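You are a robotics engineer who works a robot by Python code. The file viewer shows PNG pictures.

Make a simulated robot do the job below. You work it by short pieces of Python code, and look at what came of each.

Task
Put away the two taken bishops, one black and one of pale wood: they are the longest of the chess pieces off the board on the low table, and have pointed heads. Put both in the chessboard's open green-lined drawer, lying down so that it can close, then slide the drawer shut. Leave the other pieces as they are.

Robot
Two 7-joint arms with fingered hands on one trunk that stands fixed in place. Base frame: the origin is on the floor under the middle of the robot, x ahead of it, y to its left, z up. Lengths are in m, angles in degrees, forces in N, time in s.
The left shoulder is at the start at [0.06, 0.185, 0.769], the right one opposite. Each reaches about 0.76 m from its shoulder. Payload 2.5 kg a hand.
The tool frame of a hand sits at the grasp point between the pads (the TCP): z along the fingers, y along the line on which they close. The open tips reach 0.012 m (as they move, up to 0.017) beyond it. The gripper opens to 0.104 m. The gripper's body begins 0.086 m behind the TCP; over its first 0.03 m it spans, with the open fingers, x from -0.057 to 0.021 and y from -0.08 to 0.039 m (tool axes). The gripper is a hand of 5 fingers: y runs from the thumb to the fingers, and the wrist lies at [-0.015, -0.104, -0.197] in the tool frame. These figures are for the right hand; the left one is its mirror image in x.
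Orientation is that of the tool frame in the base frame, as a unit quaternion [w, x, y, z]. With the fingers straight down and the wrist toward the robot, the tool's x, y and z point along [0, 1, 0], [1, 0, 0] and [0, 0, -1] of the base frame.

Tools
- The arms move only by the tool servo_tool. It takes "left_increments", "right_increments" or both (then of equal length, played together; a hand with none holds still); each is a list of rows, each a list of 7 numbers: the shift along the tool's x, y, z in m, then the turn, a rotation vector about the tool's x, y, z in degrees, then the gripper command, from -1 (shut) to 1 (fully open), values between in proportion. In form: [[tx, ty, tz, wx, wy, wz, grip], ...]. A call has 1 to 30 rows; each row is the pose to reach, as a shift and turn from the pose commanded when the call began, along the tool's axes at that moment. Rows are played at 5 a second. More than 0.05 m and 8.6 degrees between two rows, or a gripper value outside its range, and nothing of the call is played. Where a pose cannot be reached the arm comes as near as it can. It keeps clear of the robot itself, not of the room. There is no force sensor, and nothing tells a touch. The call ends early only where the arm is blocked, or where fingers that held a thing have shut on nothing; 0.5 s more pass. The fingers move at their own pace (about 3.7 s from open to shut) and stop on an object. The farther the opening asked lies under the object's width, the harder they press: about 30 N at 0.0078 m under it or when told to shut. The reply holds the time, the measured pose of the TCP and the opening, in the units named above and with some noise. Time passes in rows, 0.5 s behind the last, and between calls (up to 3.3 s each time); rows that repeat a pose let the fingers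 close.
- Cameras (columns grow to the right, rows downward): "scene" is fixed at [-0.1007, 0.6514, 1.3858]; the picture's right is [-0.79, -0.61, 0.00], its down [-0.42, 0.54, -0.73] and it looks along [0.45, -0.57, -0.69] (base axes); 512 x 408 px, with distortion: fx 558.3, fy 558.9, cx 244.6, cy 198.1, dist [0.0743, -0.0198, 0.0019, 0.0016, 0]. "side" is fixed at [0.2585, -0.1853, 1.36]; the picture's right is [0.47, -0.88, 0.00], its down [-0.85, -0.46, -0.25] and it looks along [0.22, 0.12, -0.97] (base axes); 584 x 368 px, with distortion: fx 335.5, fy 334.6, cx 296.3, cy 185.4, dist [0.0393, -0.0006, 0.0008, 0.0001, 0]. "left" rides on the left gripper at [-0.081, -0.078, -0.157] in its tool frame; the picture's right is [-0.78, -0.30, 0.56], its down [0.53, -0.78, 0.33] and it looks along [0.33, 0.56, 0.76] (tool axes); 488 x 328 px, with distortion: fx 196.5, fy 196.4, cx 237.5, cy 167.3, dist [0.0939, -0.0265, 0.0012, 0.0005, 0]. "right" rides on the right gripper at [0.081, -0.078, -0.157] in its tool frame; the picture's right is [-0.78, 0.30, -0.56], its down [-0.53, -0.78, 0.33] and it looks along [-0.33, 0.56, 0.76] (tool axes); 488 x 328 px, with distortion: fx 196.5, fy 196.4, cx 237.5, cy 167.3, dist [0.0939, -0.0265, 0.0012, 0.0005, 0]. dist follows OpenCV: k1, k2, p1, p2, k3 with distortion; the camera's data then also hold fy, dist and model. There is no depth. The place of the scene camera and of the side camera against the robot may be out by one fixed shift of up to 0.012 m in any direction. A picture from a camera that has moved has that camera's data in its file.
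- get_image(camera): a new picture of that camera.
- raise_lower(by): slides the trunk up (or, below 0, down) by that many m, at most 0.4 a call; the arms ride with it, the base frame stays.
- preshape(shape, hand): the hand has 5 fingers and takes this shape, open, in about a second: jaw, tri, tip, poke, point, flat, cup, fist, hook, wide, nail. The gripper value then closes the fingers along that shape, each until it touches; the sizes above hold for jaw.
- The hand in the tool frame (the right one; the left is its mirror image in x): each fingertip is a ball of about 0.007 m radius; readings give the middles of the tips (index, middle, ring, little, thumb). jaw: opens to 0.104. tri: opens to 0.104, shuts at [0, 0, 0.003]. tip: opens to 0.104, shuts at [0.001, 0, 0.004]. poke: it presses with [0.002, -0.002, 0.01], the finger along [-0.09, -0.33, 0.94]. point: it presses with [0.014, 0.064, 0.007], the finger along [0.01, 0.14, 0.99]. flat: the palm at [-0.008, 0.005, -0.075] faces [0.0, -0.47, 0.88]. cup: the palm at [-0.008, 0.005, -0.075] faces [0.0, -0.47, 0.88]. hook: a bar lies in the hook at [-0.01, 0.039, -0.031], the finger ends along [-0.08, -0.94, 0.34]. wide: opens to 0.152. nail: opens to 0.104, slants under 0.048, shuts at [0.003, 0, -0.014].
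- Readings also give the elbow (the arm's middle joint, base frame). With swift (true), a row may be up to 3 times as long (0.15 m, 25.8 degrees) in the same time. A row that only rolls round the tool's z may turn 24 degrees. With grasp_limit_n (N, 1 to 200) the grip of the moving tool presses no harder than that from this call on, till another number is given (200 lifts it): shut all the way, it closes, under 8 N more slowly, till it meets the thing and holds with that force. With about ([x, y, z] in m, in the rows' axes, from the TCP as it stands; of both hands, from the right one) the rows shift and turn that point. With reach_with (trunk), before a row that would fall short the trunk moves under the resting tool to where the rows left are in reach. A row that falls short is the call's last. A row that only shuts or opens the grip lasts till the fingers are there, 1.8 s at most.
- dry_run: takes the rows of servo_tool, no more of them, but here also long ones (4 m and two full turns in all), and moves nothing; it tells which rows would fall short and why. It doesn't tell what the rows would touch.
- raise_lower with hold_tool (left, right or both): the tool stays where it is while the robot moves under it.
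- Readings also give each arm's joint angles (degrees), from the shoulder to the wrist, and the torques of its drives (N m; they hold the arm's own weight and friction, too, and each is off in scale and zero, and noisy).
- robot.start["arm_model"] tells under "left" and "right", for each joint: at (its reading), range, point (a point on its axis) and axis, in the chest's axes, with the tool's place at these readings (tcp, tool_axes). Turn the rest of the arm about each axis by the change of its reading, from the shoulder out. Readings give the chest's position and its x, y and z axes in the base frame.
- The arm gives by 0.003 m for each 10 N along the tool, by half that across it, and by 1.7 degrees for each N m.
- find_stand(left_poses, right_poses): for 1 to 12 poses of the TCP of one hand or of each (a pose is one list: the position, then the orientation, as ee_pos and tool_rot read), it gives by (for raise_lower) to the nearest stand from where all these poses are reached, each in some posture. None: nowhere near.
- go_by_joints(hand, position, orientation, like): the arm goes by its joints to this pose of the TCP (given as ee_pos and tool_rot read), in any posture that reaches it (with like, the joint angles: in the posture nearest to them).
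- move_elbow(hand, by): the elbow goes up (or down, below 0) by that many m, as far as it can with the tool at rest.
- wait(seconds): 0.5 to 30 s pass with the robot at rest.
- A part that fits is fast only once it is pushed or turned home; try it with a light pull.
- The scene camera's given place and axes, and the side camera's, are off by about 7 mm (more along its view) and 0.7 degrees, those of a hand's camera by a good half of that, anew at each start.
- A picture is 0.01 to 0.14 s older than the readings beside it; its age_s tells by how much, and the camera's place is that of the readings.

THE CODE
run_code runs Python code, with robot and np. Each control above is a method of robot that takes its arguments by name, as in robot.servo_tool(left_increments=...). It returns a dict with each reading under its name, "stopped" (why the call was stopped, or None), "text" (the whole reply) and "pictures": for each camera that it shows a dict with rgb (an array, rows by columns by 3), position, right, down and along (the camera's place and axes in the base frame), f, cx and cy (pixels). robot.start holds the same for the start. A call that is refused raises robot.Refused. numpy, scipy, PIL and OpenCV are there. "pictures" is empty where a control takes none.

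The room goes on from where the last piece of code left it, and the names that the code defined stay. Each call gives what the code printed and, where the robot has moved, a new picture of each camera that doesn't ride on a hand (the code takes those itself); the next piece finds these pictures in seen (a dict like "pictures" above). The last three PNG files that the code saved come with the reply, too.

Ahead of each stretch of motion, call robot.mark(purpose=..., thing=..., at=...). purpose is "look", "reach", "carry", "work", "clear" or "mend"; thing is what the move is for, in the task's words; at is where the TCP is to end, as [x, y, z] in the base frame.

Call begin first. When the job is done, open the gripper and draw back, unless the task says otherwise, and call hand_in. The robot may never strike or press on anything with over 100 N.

Request:
begin()

```text
The code runs in /workdir/runs/start0.
time: 0.0
left_ee_pos: [0.5017, 0.0776, 0.7074]
left_tool_rot: [0.001, 0.707, 0.707, 0.0]
left_finger_gap: 0.1038
left_shape: jaw
left_fingertips: [[-0.0052, 0.0583, 0.0027], [0.0113, 0.0592, 0.0037], [0.0285, 0.0604, 0.0001], [0.0437, 0.0568, -0.019], [0.0003, -0.0585, 0.0031]]
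left_joint angles: [76.0, 18.9, -40.8, 99.2, 41.7, -115.2, 47.1]
left_joint torques: [12.22, 0.52, 2.39, 1.15, -0.54, 0.5, -0.09]
left_elbow: [0.3169, 0.264, 0.7217]
right_ee_pos: [0.3638, -0.2107, 0.6375]
right_tool_rot: [0.0, 0.706, 0.708, 0.0]
right_finger_gap: 0.1038
right_shape: jaw
right_fingertips: [[0.0059, 0.0577, 0.0034], [-0.0105, 0.0592, 0.0041], [-0.0275, 0.0592, 0.0005], [-0.0433, 0.0564, -0.0188], [-0.0002, -0.059, 0.0016]]
right_joint angles: [39.7, 52.0, -10.3, 141.2, 59.7, -114.8, 48.8]
right_joint torques: [5.18, 3.1, 2.53, 0.18, -0.43, 0.5, -0.05]
right_elbow: [0.183, -0.3969, 0.653]
trunk travel left (down, up): [-0.164, 0.776]
chest position: [0.001, 0.0004, 0.7681]
chest axes: [[1.0, 0.0002, 0.0], [-0.0002, 1.0, 0.0], [0.0, 0.0, 1.0]]
at 0 s; pictures: scene, side
```

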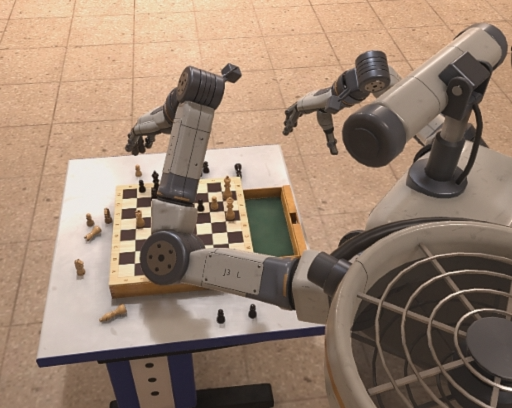

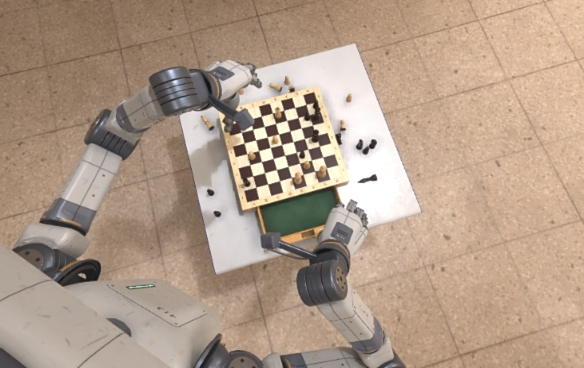

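```python
import numpy as np, cv2
from PIL import Image
print(robot.start.keys())
for k,v in robot.start['pictures'].items():
    print(k,{a:b for a,b in v.items() if a!='rgb'})
print(robot.start['arm_model'])
def save(rgb,name,s=1,box=None):
    im=Image.fromarray(np.asarray(rgb).astype(np.uint8))
    if box: im=im.crop(box)
    im=im.resize((int(im.width*s),int(im.height*s)),Image.BICUBIC)
    im.save(name)
P0=robot.start['pictures']
save(P0['scene']['rgb'],'a.png',4,(20,120,340,380))
save(P0['side']['rgb'],'b.png',5,(170,35,430,285))
L=robot.get_image(camera='left');R=robot.get_image(camera='right')
print(L.keys())
L0=L['pictures']['left'];R0=R['pictures']['right']
save(np.vstack([L0['rgb'],R0['rgb']]),'c.png',2)
```

```text
dict_keys(['stopped', 'text', 'time', 'left_ee_pos', 'left_tool_rot', 'left_finger_gap', 'left_shape', 'left_fingertips', 'left_joint angles', 'left_joint torques', 'left_elbow', 'right_ee_pos', 'right_tool_rot', 'right_finger_gap', 'right_shape', 'right_fingertips', 'right_joint angles', 'right_joint torques', 'right_elbow', 'trunk travel left (down, up)', 'chest position', 'chest axes', 'pictures', 'arm_model'])
scene {'position': array([-0.1007,  0.6514,  1.3858]), 'right': array([-0.789 , -0.6144,  0.    ]), 'down': array([-0.4212,  0.541 , -0.7279]), 'along': array([ 0.4472, -0.5744, -0.6856]), 'f': 558.3, 'cx': 244.6, 'cy': 198.1, 'fy': 558.9, 'dist': array([ 0.0743, -0.0198,  0.0019,  0.0016,  0.    ]), 'model': 'radial', 'age_s': 0.127}
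right {'position': array([ 0.286 , -0.1289,  0.7942]), 'right': array([ 0.2978, -0.7758,  0.5562]), 'down': array([-0.7765, -0.5358, -0.3316]), 'along': array([ 0.5553, -0.3332, -0.762 ]), 'f': 196.5, 'cx': 237.5, 'cy': 167.3, 'fy': 196.4, 'dist': array([ 0.0939, -0.0265,  0.0012,  0.0005,  0.    ]), 'model': 'radial', 'age_s': 0.027}
left {'position': array([ 0.4224, -0.0035,  0.8617]), 'right': array([-0.2955, -0.7769, -0.556 ]), 'down': array([-0.7773,  0.5339, -0.3328]), 'along': array([ 0.5554,  0.3338, -0.7616]), 'f': 196.5, 'cx': 237.5, 'cy': 167.3, 'fy': 196.4, 'dist': array([ 0.0939, -0.0265,  0.0012,  0.0005,  0.    ]), 'model': 'radial', 'age_s': 0.046}
side {'position': array([ 0.2585, -0.1853,  1.36  ]), 'right': array([ 0.4738, -0.8806,  0.    ]), 'down': array([-0.8529, -0.4589, -0.2491]), 'along': array([ 0.2193,  0.118 , -0.9685]), 'f': 335.5, 'cx': 296.3, 'cy': 185.4, 'fy': 334.6, 'dist': array([ 0.0393, -0.0006,  0.0008,  0.0001,  0.    ]), 'model': 'radial', 'age_s': 0.087}
{'left': {'at': [76.04, 18.91, -40.85, 99.19, 41.71, -115.17, 47.06], 'range': [[-66.0, 170.0], [-23.0, 147.0], [-147.0, 147.0], [2.0, 144.0], [-164.0, 164.0], [-115.0, 115.0], [-172.0, 172.0]], 'point': [[0.06, 0.1262, 0.0], [0.06, 0.185, 0.0], [0.1344, 0.2112, -0.0185], [0.3156, 0.2601, -0.048], [0.3547, 0.2094, 0.0088], [0.3965, 0.0923, 0.1345], [0.4296, 0.0923, 0.0906]], 'axis': [[0.0, -1.0, 0.0], [0.2413, 0.0, 0.9705], [-0.9181, -0.3241, 0.2282], [0.0801, -0.7156, -0.6939], [-0.2366, 0.6625, -0.7107], [-0.5845, -0.6814, -0.4406], [-0.6018, -0.0002, 0.7986]], 'slides': [False, False, False, False, False, False, False], 'tcp': [0.501, 0.0773, -0.0628], 'tool_axes': [[-0.0002, 1.0, 0.0], [1.0, 0.0002, 0.0], [0.0, 0.0, -1.0]]}, 'right': {'at': [39.67, 52.0, -10.26, 141.21, 59.66,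 -114.84, 48.79], 'range': [[-66.0, 170.0], [-23.0, 147.0], [-147.0, 147.0], [2.0, 144.0], [-164.0, 164.0], [-115.0, 115.0], [-172.0, 172.0]], 'point': [[0.06, -0.1262, 0.0], [0.06, -0.185, 0.0], [0.0918, -0.2488, -0.0384], [0.1831, -0.3956, -0.1175], [0.2198, -0.3469, -0.0575], [0.2595, -0.2262, 0.0654], [0.2926, -0.2261, 0.0214]], 'axis': [[0.0, -1.0, 0.0], [-0.7697, 0.0, -0.6384], [0.393, -0.788, -0.4739], [-0.3579, -0.6058, 0.7106], [0.2242, 0.683, 0.6952], [0.6015, -0.6582, 0.4527], [0.6017, 0.0005, -0.7987]], 'slides': [False, False, False, False, False, False, False], 'tcp': [0.3639, -0.2111, -0.1319], 'tool_axes': [[-0.0009, 1.0, -0.0001], [1.0, 0.0009, -0.0002], [-0.0002, -0.0001, -1.0]]}}
dict_keys(['stopped', 'text', 'taken', 'pictures'])
at 0 s; pictures: a.png, b.png, c.png
```

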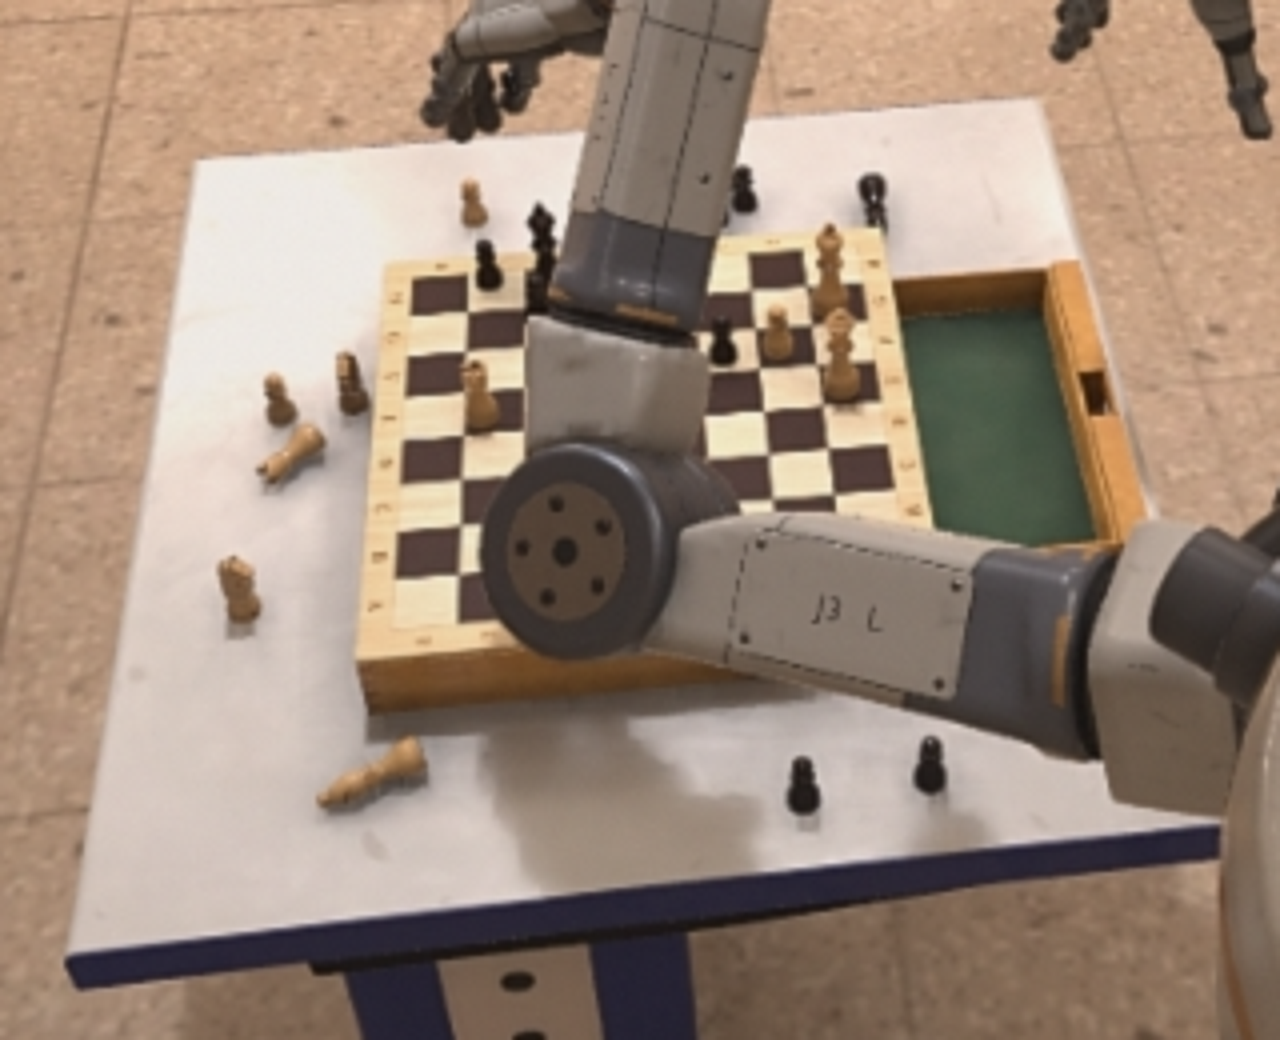

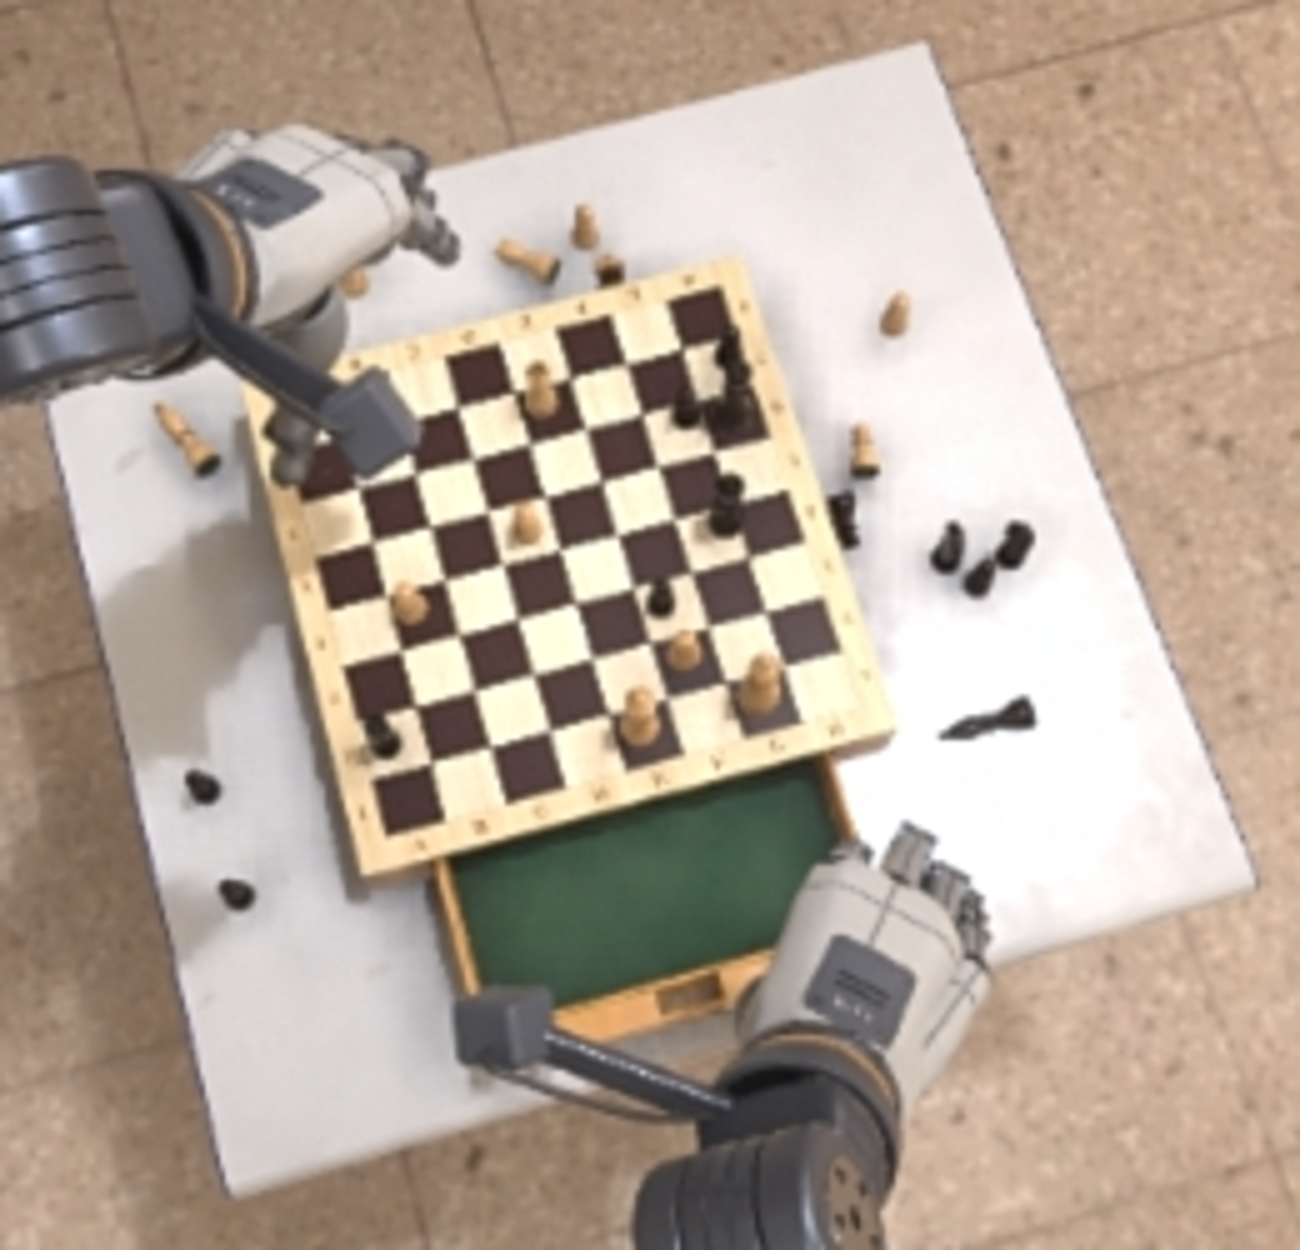

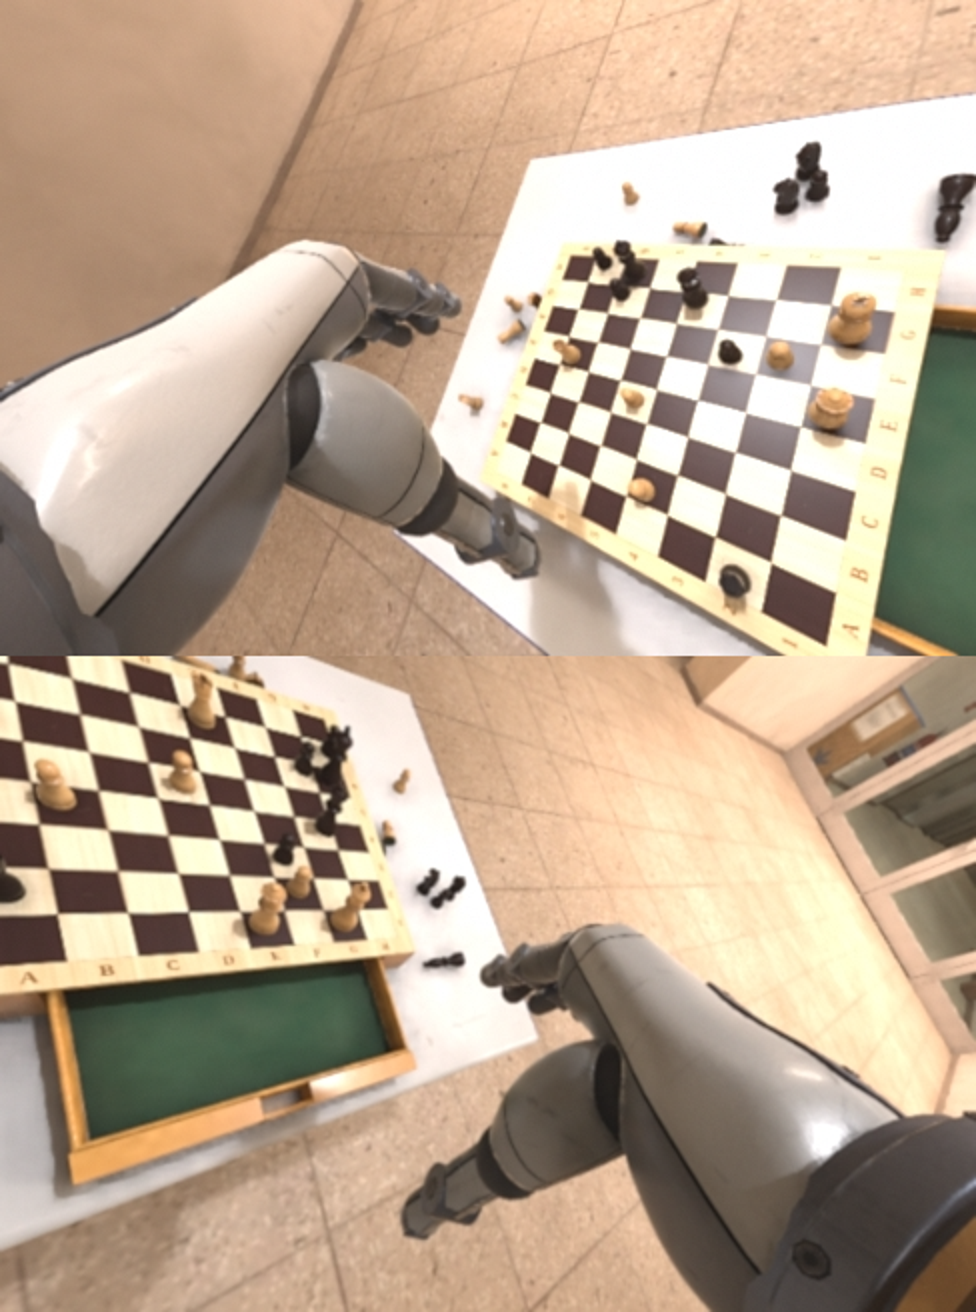

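```python
from scipy.spatial.transform import Rotation as Rot
def K(c): return np.array([[c['f'],0,c['cx']],[0,c['fy'],c['cy']],[0,0,1.]])
def RM(c):
    M=np.array([c['right'],c['down'],c['along']],float)
    u,s,vt=np.linalg.svd(M); return u@vt
def ray(c,u,v):
    p=cv2.undistortPoints(np.array([[[u,v]]],float),K(c),np.array(c['dist'],float))[0,0]
    d=RM(c).T@np.array([p[0],p[1],1]); return np.array(c['position'],float),d/np.linalg.norm(d)
def proj(c,P):
    P=np.atleast_2d(np.array(P,float)); Q=(P-c['position'])@RM(c).T
    return cv2.projectPoints(Q,np.zeros(3),np.zeros(3),K(c),np.array(c['dist'],float))[0][:,0]
def onz(c,u,v,z):
    o,d=ray(c,u,v); return o+d*(z-o[2])/d[2]
def tri(obs):
    A=np.zeros((3,3));b=np.zeros(3)
    rs=[ray(*o) for o in obs]
    for o,d in rs:
        M=np.eye(3)-np.outer(d,d);A+=M;b+=M@o
    p=np.linalg.solve(A,b)
    return p,[round(float(np.linalg.norm(np.cross(p-o,d))),4) for o,d in rs]
def grab(cam,n=6):
    ims=[robot.get_image(camera=cam)['pictures'][cam] for i in range(n)]
    c=dict(ims[-1]); c['rgb']=np.mean([i['rgb'].astype(float) for i in ims],0)
    for k in ['position','right','down','along']: c[k]=np.mean([i[k] for i in ims],0)
    return c
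C0={k:grab(k) for k in ['scene','side','left','right']}
from PIL import ImageDraw
def zoom(c,box,s,name,pts=None,step=10):
    rgb=c['rgb'] if isinstance(c,dict) else c
    im=Image.fromarray(np.clip(rgb,0,255).astype(np.uint8)).crop(box)
    im=im.resize((im.width*s,im.height*s),Image.BICUBIC)
    d=ImageDraw.Draw(im)
    for x in range(-(-box[0]//step)*step,box[2],step):
        X=(x-box[0]+.5)*s; d.line([X,0,X,6],fill=(255,0,0)); d.text((X+2,6),str(x),fill=(255,0,0))
    for y in range(-(-box[1]//step)*step,box[3],step):
        Y=(y-box[1]+.5)*s; d.line([0,Y,6,Y],fill=(255,0,0)); d.text((8,Y-5),str(y),fill=(255,0,0))
    if pts is not None:
        for p in pts:
            X=(p[0]-box[0]+.5)*s;Y=(p[1]-box[1]+.5)*s
            d.line([X-4,Y,X+4,Y],fill=(0,255,255));d.line([X,Y-4,X,Y+4],fill=(0,255,255))
    if name: im.save(name)
    return im
def s2(x,y): return (170+x/5-.5,35+y/5-.5)
def s1(x,y): return (20+x/4-.5,120+y/4-.5)
for n,a,b in [('tab far right',(197,160),(925,42)),('tab near right',(1038,98),(1257,885)),('tab far left',(68,957),(47,402)),('board far right',(385,265),(738,255)),('board near right',(882,228),(893,733)),('pale tip',(318,803),(155,405)),('black',(873,185),(1025,712))]:
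    print(n,tri([(C0['scene'],*s1(*a)),(C0['side'],*s2(*b))]))
zoom(C0['side'],(210,75,360,225),7,'a.png')
zoom(C0['left'],(220,60,488,328),4,'b.png',step=20)
zoom(C0['right'],(0,0,280,280),4,'c.png',step=20)
```

```text
tab far right (array([ 1.01126638, -0.00114684,  0.39502826]), [0.0111, 0.0111])
tab near right (array([ 0.59023884, -0.41656469,  0.39947018]), [0.0131, 0.0131])
tab far left (array([0.55398738, 0.4117689 , 0.36665242]), [0.0476, 0.0476])
board far right (array([0.78487911, 0.02475527, 0.4428717 ]), [0.0103, 0.0103])
board near right (array([ 0.55650573, -0.19184436,  0.44848537]), [0.012, 0.012])
pale tip (array([0.54010283, 0.30287656, 0.40581231]), [0.0092, 0.0092])
black (array([ 0.61547569, -0.25520262,  0.41196845]), [0.0112, 0.0112])
at 0 s; pictures: a.png, b.png, c.png
```

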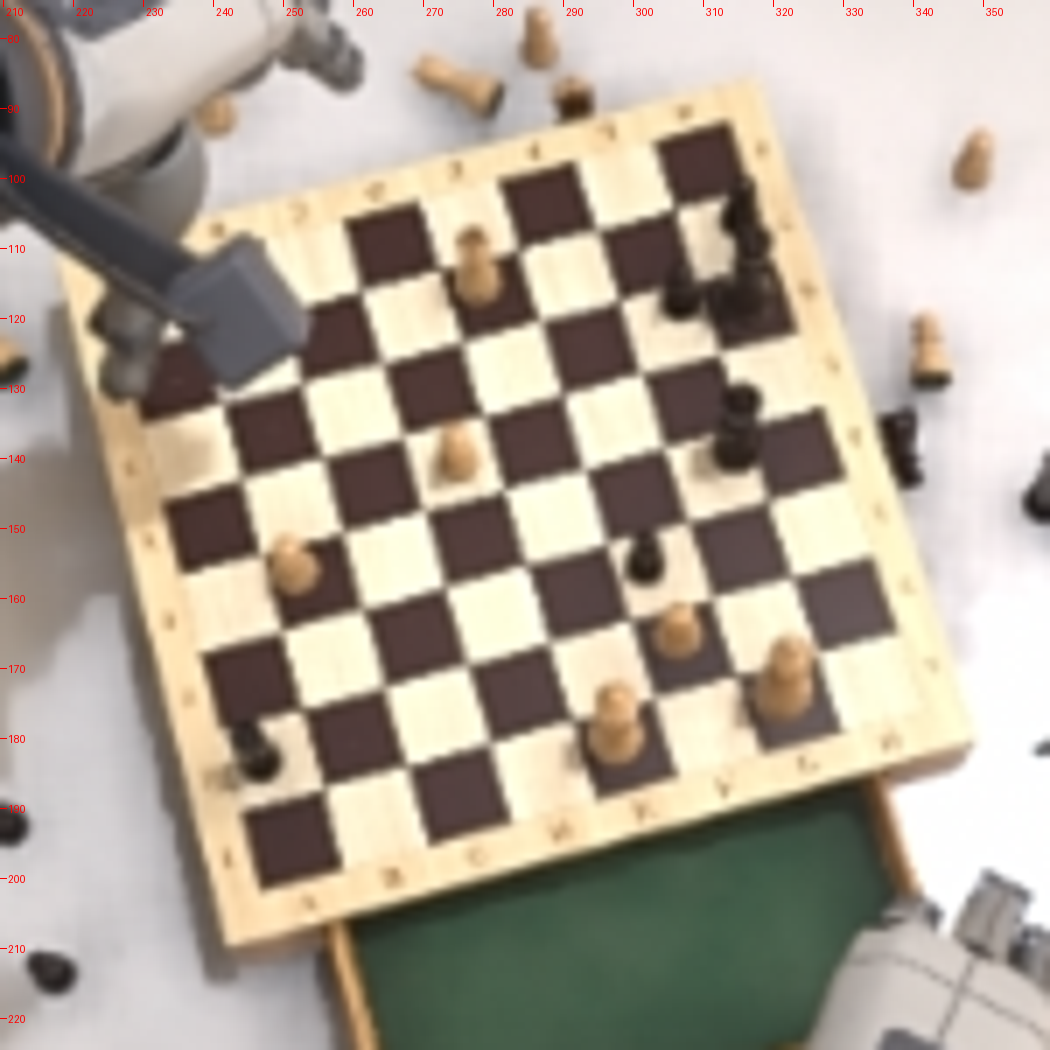

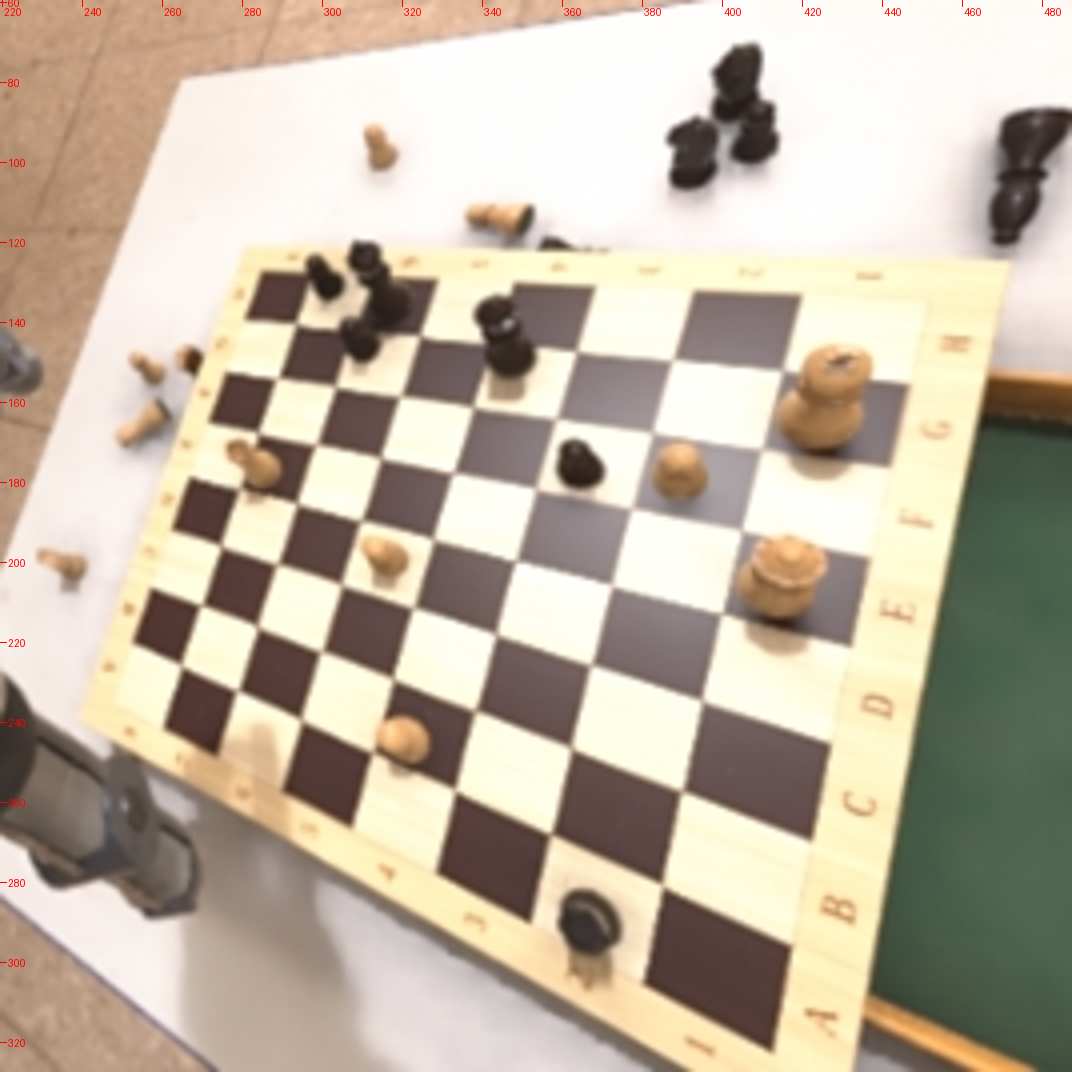

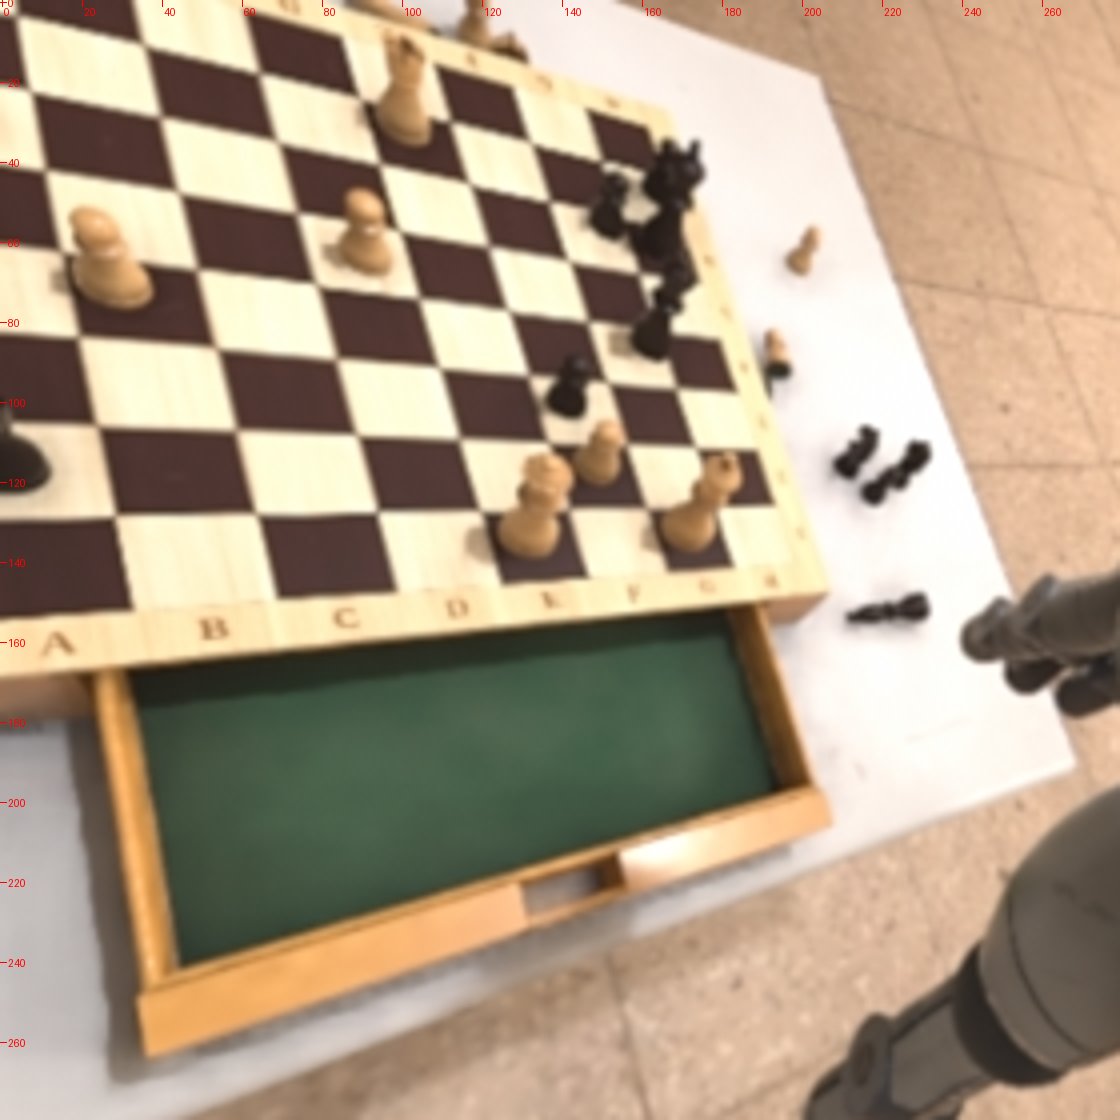

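```python
from scipy.optimize import least_squares
def zz(x,y,box,s): return (box[0]+x/s-.5,box[1]+y/s-.5)
seed={'side':[((0,0),zz(262,890,(210,75),7)),((8,8),zz(728,120,(210,75),7)),((8,1),zz(895,630,(210,75),7)),((0,5),zz(165,503,(210,75),7))],
'left':[((0,0),zz(775,1052,(220,60),4)),((8,8),zz(260,272,(220,60),4)),((8,1),zz(801,294,(220,60),4)),((0,7),zz(163,727,(220,60),4))],
'right':[((1,0),zz(133,608,(0,0),4)),((8,1),zz(773,503,(0,0),4)),((8,8),zz(648,128,(0,0),4)),((1,3),zz(79,337,(0,0),4)),((2,5),zz(178,192,(0,0),4))],
'scene':[((8,8),s1(413,279)),((1,8),s1(396,579)),((8,1),s1(800,249)),((2,0),s1(895,487))]}
def und(c,p): return cv2.undistortPoints(np.array(p,float).reshape(-1,1,2),K(c),np.array(c['dist'],float))[:,0]
def dis(c,p): 
    p=np.array(p,float).reshape(-1,2)
    return cv2.projectPoints(np.c_[p,np.ones(len(p))],np.zeros(3),np.zeros(3),K(c),np.array(c['dist'],float))[0][:,0]
from scipy.ndimage import map_coordinates
def corners(c,f):
    g=c['rgb'].mean(2).astype(np.float32); H_,W_=g.shape
    out=[]
    for i in range(1,8):
        for j in range(1,8):
            p=f([(i,j)])[0]
            if not(6<p[0]<W_-6 and 6<p[1]<H_-6): continue
            q=cv2.cornerSubPix(g,np.array([[p]],np.float32),(3,3),(-1,-1),(3,50,.001))[0,0]
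            if np.linalg.norm(q-p)>2.5: continue
            ok=True
            for a,b in [(1,1),(-1,-1),(1,-1),(-1,1)]:
                ss=f([(i+a*u,j+b*v) for u in(.2,.35) for v in (.2,.35)])+(q-p)
                val=map_coordinates(g,[ss[:,1],ss[:,0]],order=1)
                dark=((i+(a-1)//2+j+(b-1)//2)%2==0)
                if dark and (val.max()>165 or np.ptp(val)>35): ok=False
                if not dark and (val.min()<170 or np.ptp(val)>40): ok=False
            if ok: out.append(((i,j),q.astype(float)))
    return out
OBS={}
for k,sd in seed.items():
    c=C0[k]
    for it in range(2):
        H,_=cv2.findHomography(np.array([a for a,b in sd],float),und(c,[b for a,b in sd]))
        f=lambda P: dis(c,cv2.perspectiveTransform(np.array([P],float),H)[0])
        sd=corners(c,f)
    r=np.array([f([a])[0]-b for a,b in sd]); print(k,len(sd),r.std(),abs(r).max())
    OBS[k]=sd
def adj(c,d):
    c=dict(c); c['position']=np.array(c['position'])+d[:3]; Rm=Rot.from_rotvec(d[3:6]).as_matrix()
    for k in ['right','down','along']: c[k]=Rm@np.array(c[k])
    return c
def bp(x,ij):
    ij=np.atleast_2d(np.array(ij,float)); th=x[3]
    ej=np.array([np.cos(th),np.sin(th),0]); ei=np.array([np.sin(th),-np.cos(th),0])
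    return x[:3]+x[4]*((ij[:,:1]-4)*ei+(ij[:,1:2]-4)*ej)
names=['scene','side','left','right']
def res(x):
    r=[]
    for n,k in enumerate(names):
        d=x[5+6*n:11+6*n]; c=adj(C0[k],d)
        r.append(((proj(c,bp(x,[a for a,b in OBS[k]]))-np.array([b for a,b in OBS[k]]))/.25).ravel())
        sp,sr=((.008,.5) if n<2 else (.0025,.3))
        r.append(d[:3]/sp); r.append(d[3:]/np.radians(sr))
    return np.concatenate(r)
x0=np.r_[.56,.03,.45,.75,.033,np.zeros(24)]
S=least_squares(res,x0,loss='soft_l1',x_scale=.01,f_scale=2); X=S.x
print(X[:5],np.degrees(X[3]),S.cost); print(np.sqrt(np.diag(np.linalg.inv(S.jac.T@S.jac)))[:5])
for n,k in enumerate(names): print(k,X[5+6*n:8+6*n].round(4),np.degrees(X[8+6*n:11+6*n]).round(2))
CA={k:adj(C0[k],X[5+6*n:11+6*n]) for n,k in enumerate(names)}
zoom(C0['scene'],(60,190,190,340),7,'a.png')
zoom(C0['scene'],(190,135,320,275),7,'b.png')
zoom(C0['side'],(240,160,390,270),8,'c.png')
```

```text
side 26 0.09957297337605597 0.24608000854934176
left 31 0.08963339112139879 0.27163552004930125
right 25 0.104880659024392 0.2319718122631116
scene 6 0.1386350864883517 0.2817861279479814
[0.54481637 0.02050165 0.44874686 0.77222935 0.03442008] 44.245482377876826 22.385106550961098
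[0.0026223  0.00216455 0.0048852  0.00331973 0.0002696 ]
scene [-0.008  -0.0053 -0.003 ] [-0.16  0.55 -0.49]
side [-0.0048 -0.0022  0.0003] [0.08 0.16 0.08]
left [ 0.0013  0.0021 -0.0051] [ 0.12  0.17 -0.16]
right [-0.0001 -0.0013  0.0059] [ 0.17 -0.06  0.08]
at 0 s; pictures: a.png, b.png, c.png
```

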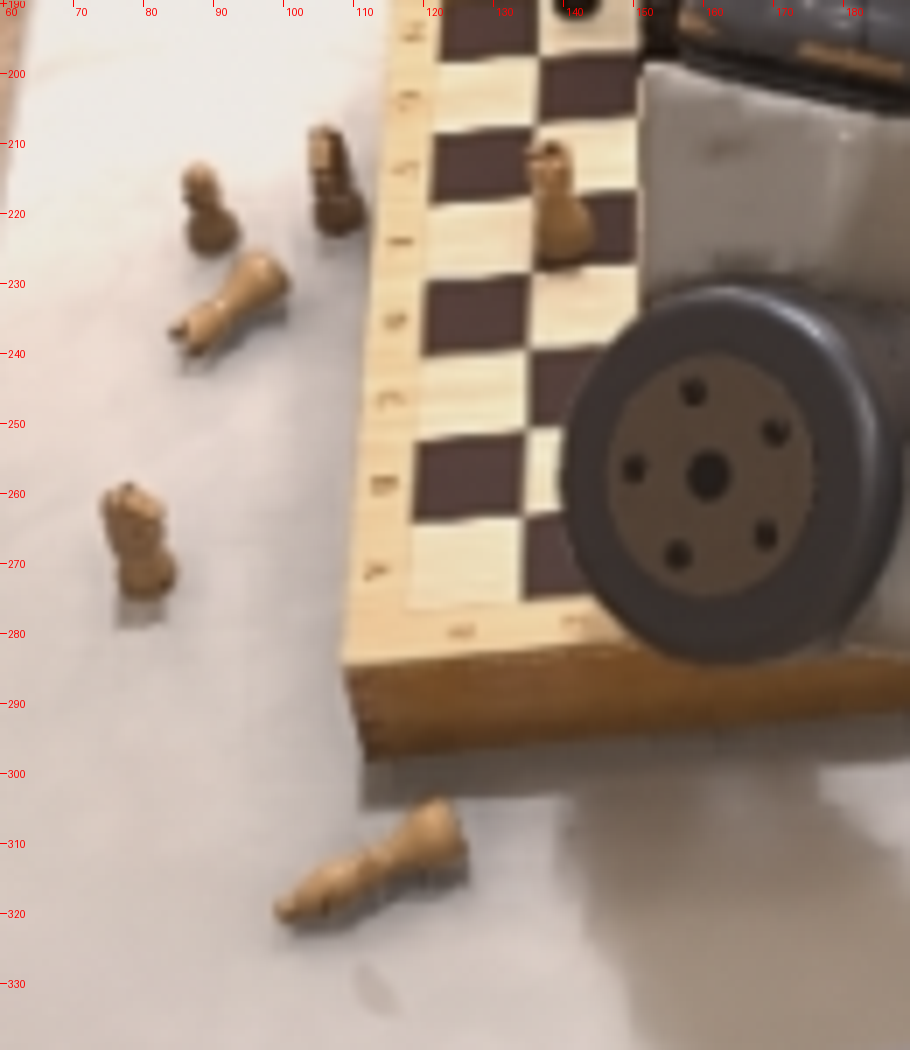

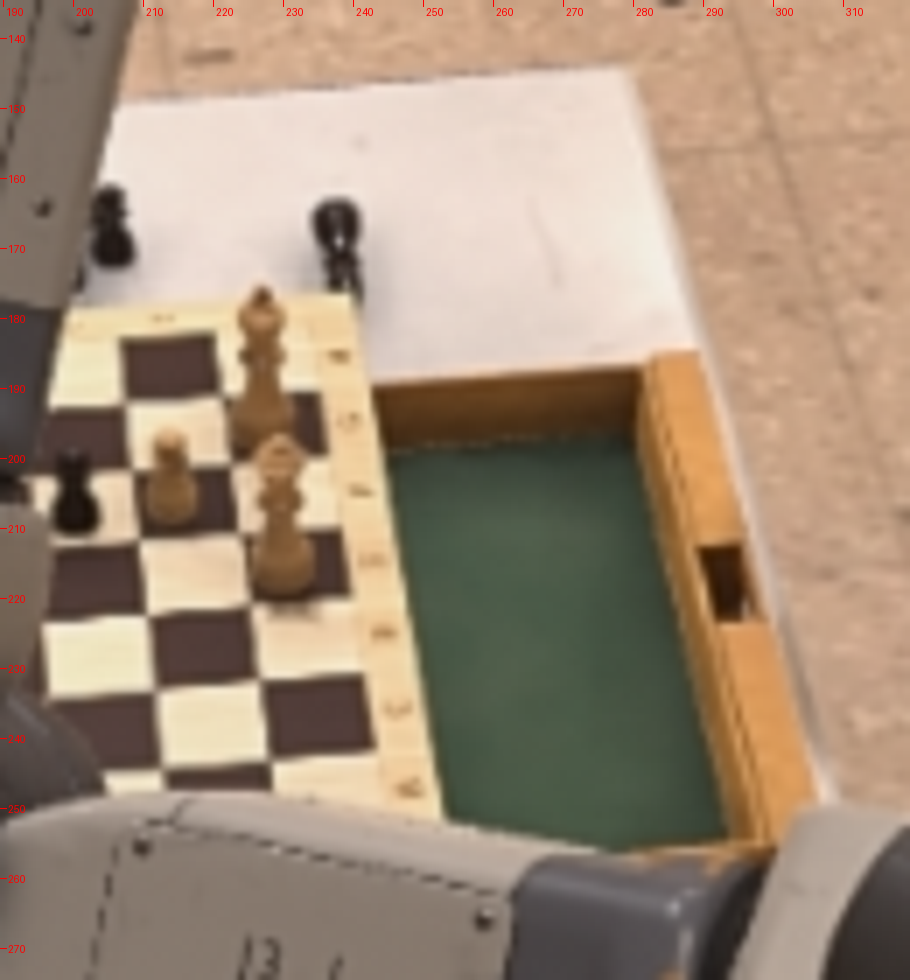

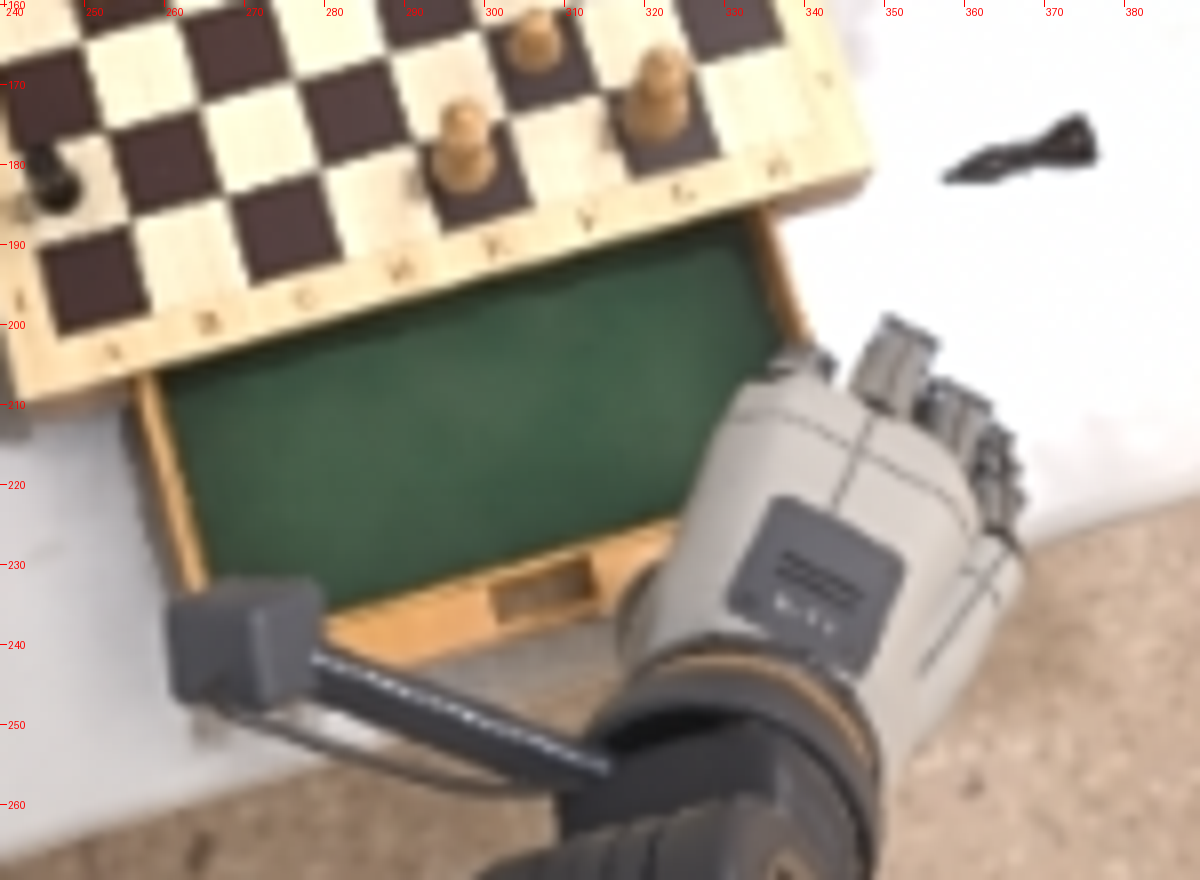

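```python
th=X[3]; ej=np.array([np.cos(th),np.sin(th),0]); ei=np.array([np.sin(th),-np.cos(th),0]); ez=np.array([0,0,1.])
def toB(p): p=np.array(p); return np.array([(p-X[:3])@ei,(p-X[:3])@ej,p[2]])
def frB(a,b,z): return np.array([X[0],X[1],0])+a*ei+b*ej+z*ez
A=lambda x,y:('scene',*zz(x,y,(60,190),7)); B=lambda x,y:('scene',*zz(x,y,(190,135),7)); Sd=lambda x,y:('side',*zz(x,y,(240,160),8))
Sd0=lambda x,y:('side',*zz(x,y,(210,75),7)); Lf=lambda x,y:('left',*zz(x,y,(220,60),4)); Rt=lambda x,y:('right',*zz(x,y,(0,0),4))
S1=lambda x,y:('scene',*s1(x,y)); S2=lambda x,y:('side',*s2(x,y))
T={'tab fr':[S1(197,160),S2(925,42),Lf(181,78),Rt(819,77)],
'tab nr':[B(627,66),S2(1257,885),Rt(1076,766)],
'board nr':[B(352,293),Sd(872,170),Lf(1011,262),Rt(829,590)],
'board fr':[S1(385,265),Sd0(755,72),Lf(244,245),Rt(668,110)],
'board fl':[A(342,664),Lf(79,716)],
'drawer front r':[B(697,351),Rt(831,822)],
'drawer front r in':[B(650,355),Rt(816,787)],
'drawer inner corner r top':[B(640,372),Rt(797,787)],
'hole fr':[B(699,546),Rt(617,851),Sd(590,555)],
'hole nr':[B(741,545),Rt(626,888),Sd(599,598)],
'hole nl':[B(757,622),Rt(529,921),Sd(499,625)],
'black base':[B(336,210),Sd(1092,137),Lf(1040,116),Rt(927,605)],
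'black tip':[Sd(943,180),Lf(1003,243),Rt(846,618)],
'pale tip':[A(276,912),S2(155,405)],
}
for n,o in T.items():
    p,r=tri([(CA[k],u,v) for k,u,v in o]); print(n,p.round(4),toB(p).round(4),r)
zoom(C0['side'],(190,100,230,140),20,'a.png',step=5)
zoom(C0['right'],(0,130,240,290),5,'b.png',step=10)
zoom(C0['side'],(325,85,395,195),10,'c.png',step=10)
```

```text
tab fr [ 0.9843 -0.0078  0.402 ] [0.3269 0.2951 0.402 ] [0.001, 0.0007, 0.0012, 0.0015]
tab nr [ 0.5715 -0.4206  0.3994] [ 0.3347 -0.2887  0.3994] [0.001, 0.0016, 0.001]
board nr [ 0.5403 -0.1971  0.449 ] [ 0.1527 -0.1551  0.449 ] [0.0006, 0.0015, 0.0011, 0.0007]
board fr [0.7645 0.0186 0.4472] [0.1546 0.1561 0.4472] [0.0016, 0.0011, 0.0004, 0.0001]
board fl [0.5497 0.2385 0.4472] [-0.1527  0.1556  0.4472] [0.0006, 0.0006]
drawer front r [ 0.4278 -0.2529  0.4437] [ 0.1142 -0.2746  0.4437] [0.0001, 0.0001]
drawer front r in [ 0.4378 -0.2371  0.4475] [ 0.1099 -0.2564  0.4475] [0.0003, 0.0003]
drawer inner corner r top [ 0.4348 -0.2286  0.4463] [ 0.1017 -0.2526  0.4463] [0.001, 0.001]
hole fr [ 0.3726 -0.1728  0.4419] [ 0.0183 -0.2583  0.4419] [0.0001, 0.0005, 0.0004]
hole nr [ 0.3614 -0.1828  0.4414] [ 0.0177 -0.2732  0.4414] [0.0005, 0.0005, 0.0002]
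hole nl [ 0.3373 -0.1573  0.4398] [-0.0174 -0.2727  0.4398] [0.0011, 0.0012, 0.0004]
black base [ 0.5992 -0.2629  0.414 ] [ 0.241  -0.1587  0.414 ] [0.0003, 0.0003, 0.0012, 0.0012]
black tip [ 0.5617 -0.2225  0.4053] [ 0.1858 -0.1574  0.4053] [0.0004, 0.0004, 0.0004]
pale tip [0.5224 0.2952 0.4102] [-0.2124  0.1756  0.4102] [0.0004, 0.0004]
at 0 s; pictures: a.png, b.png, c.png
```

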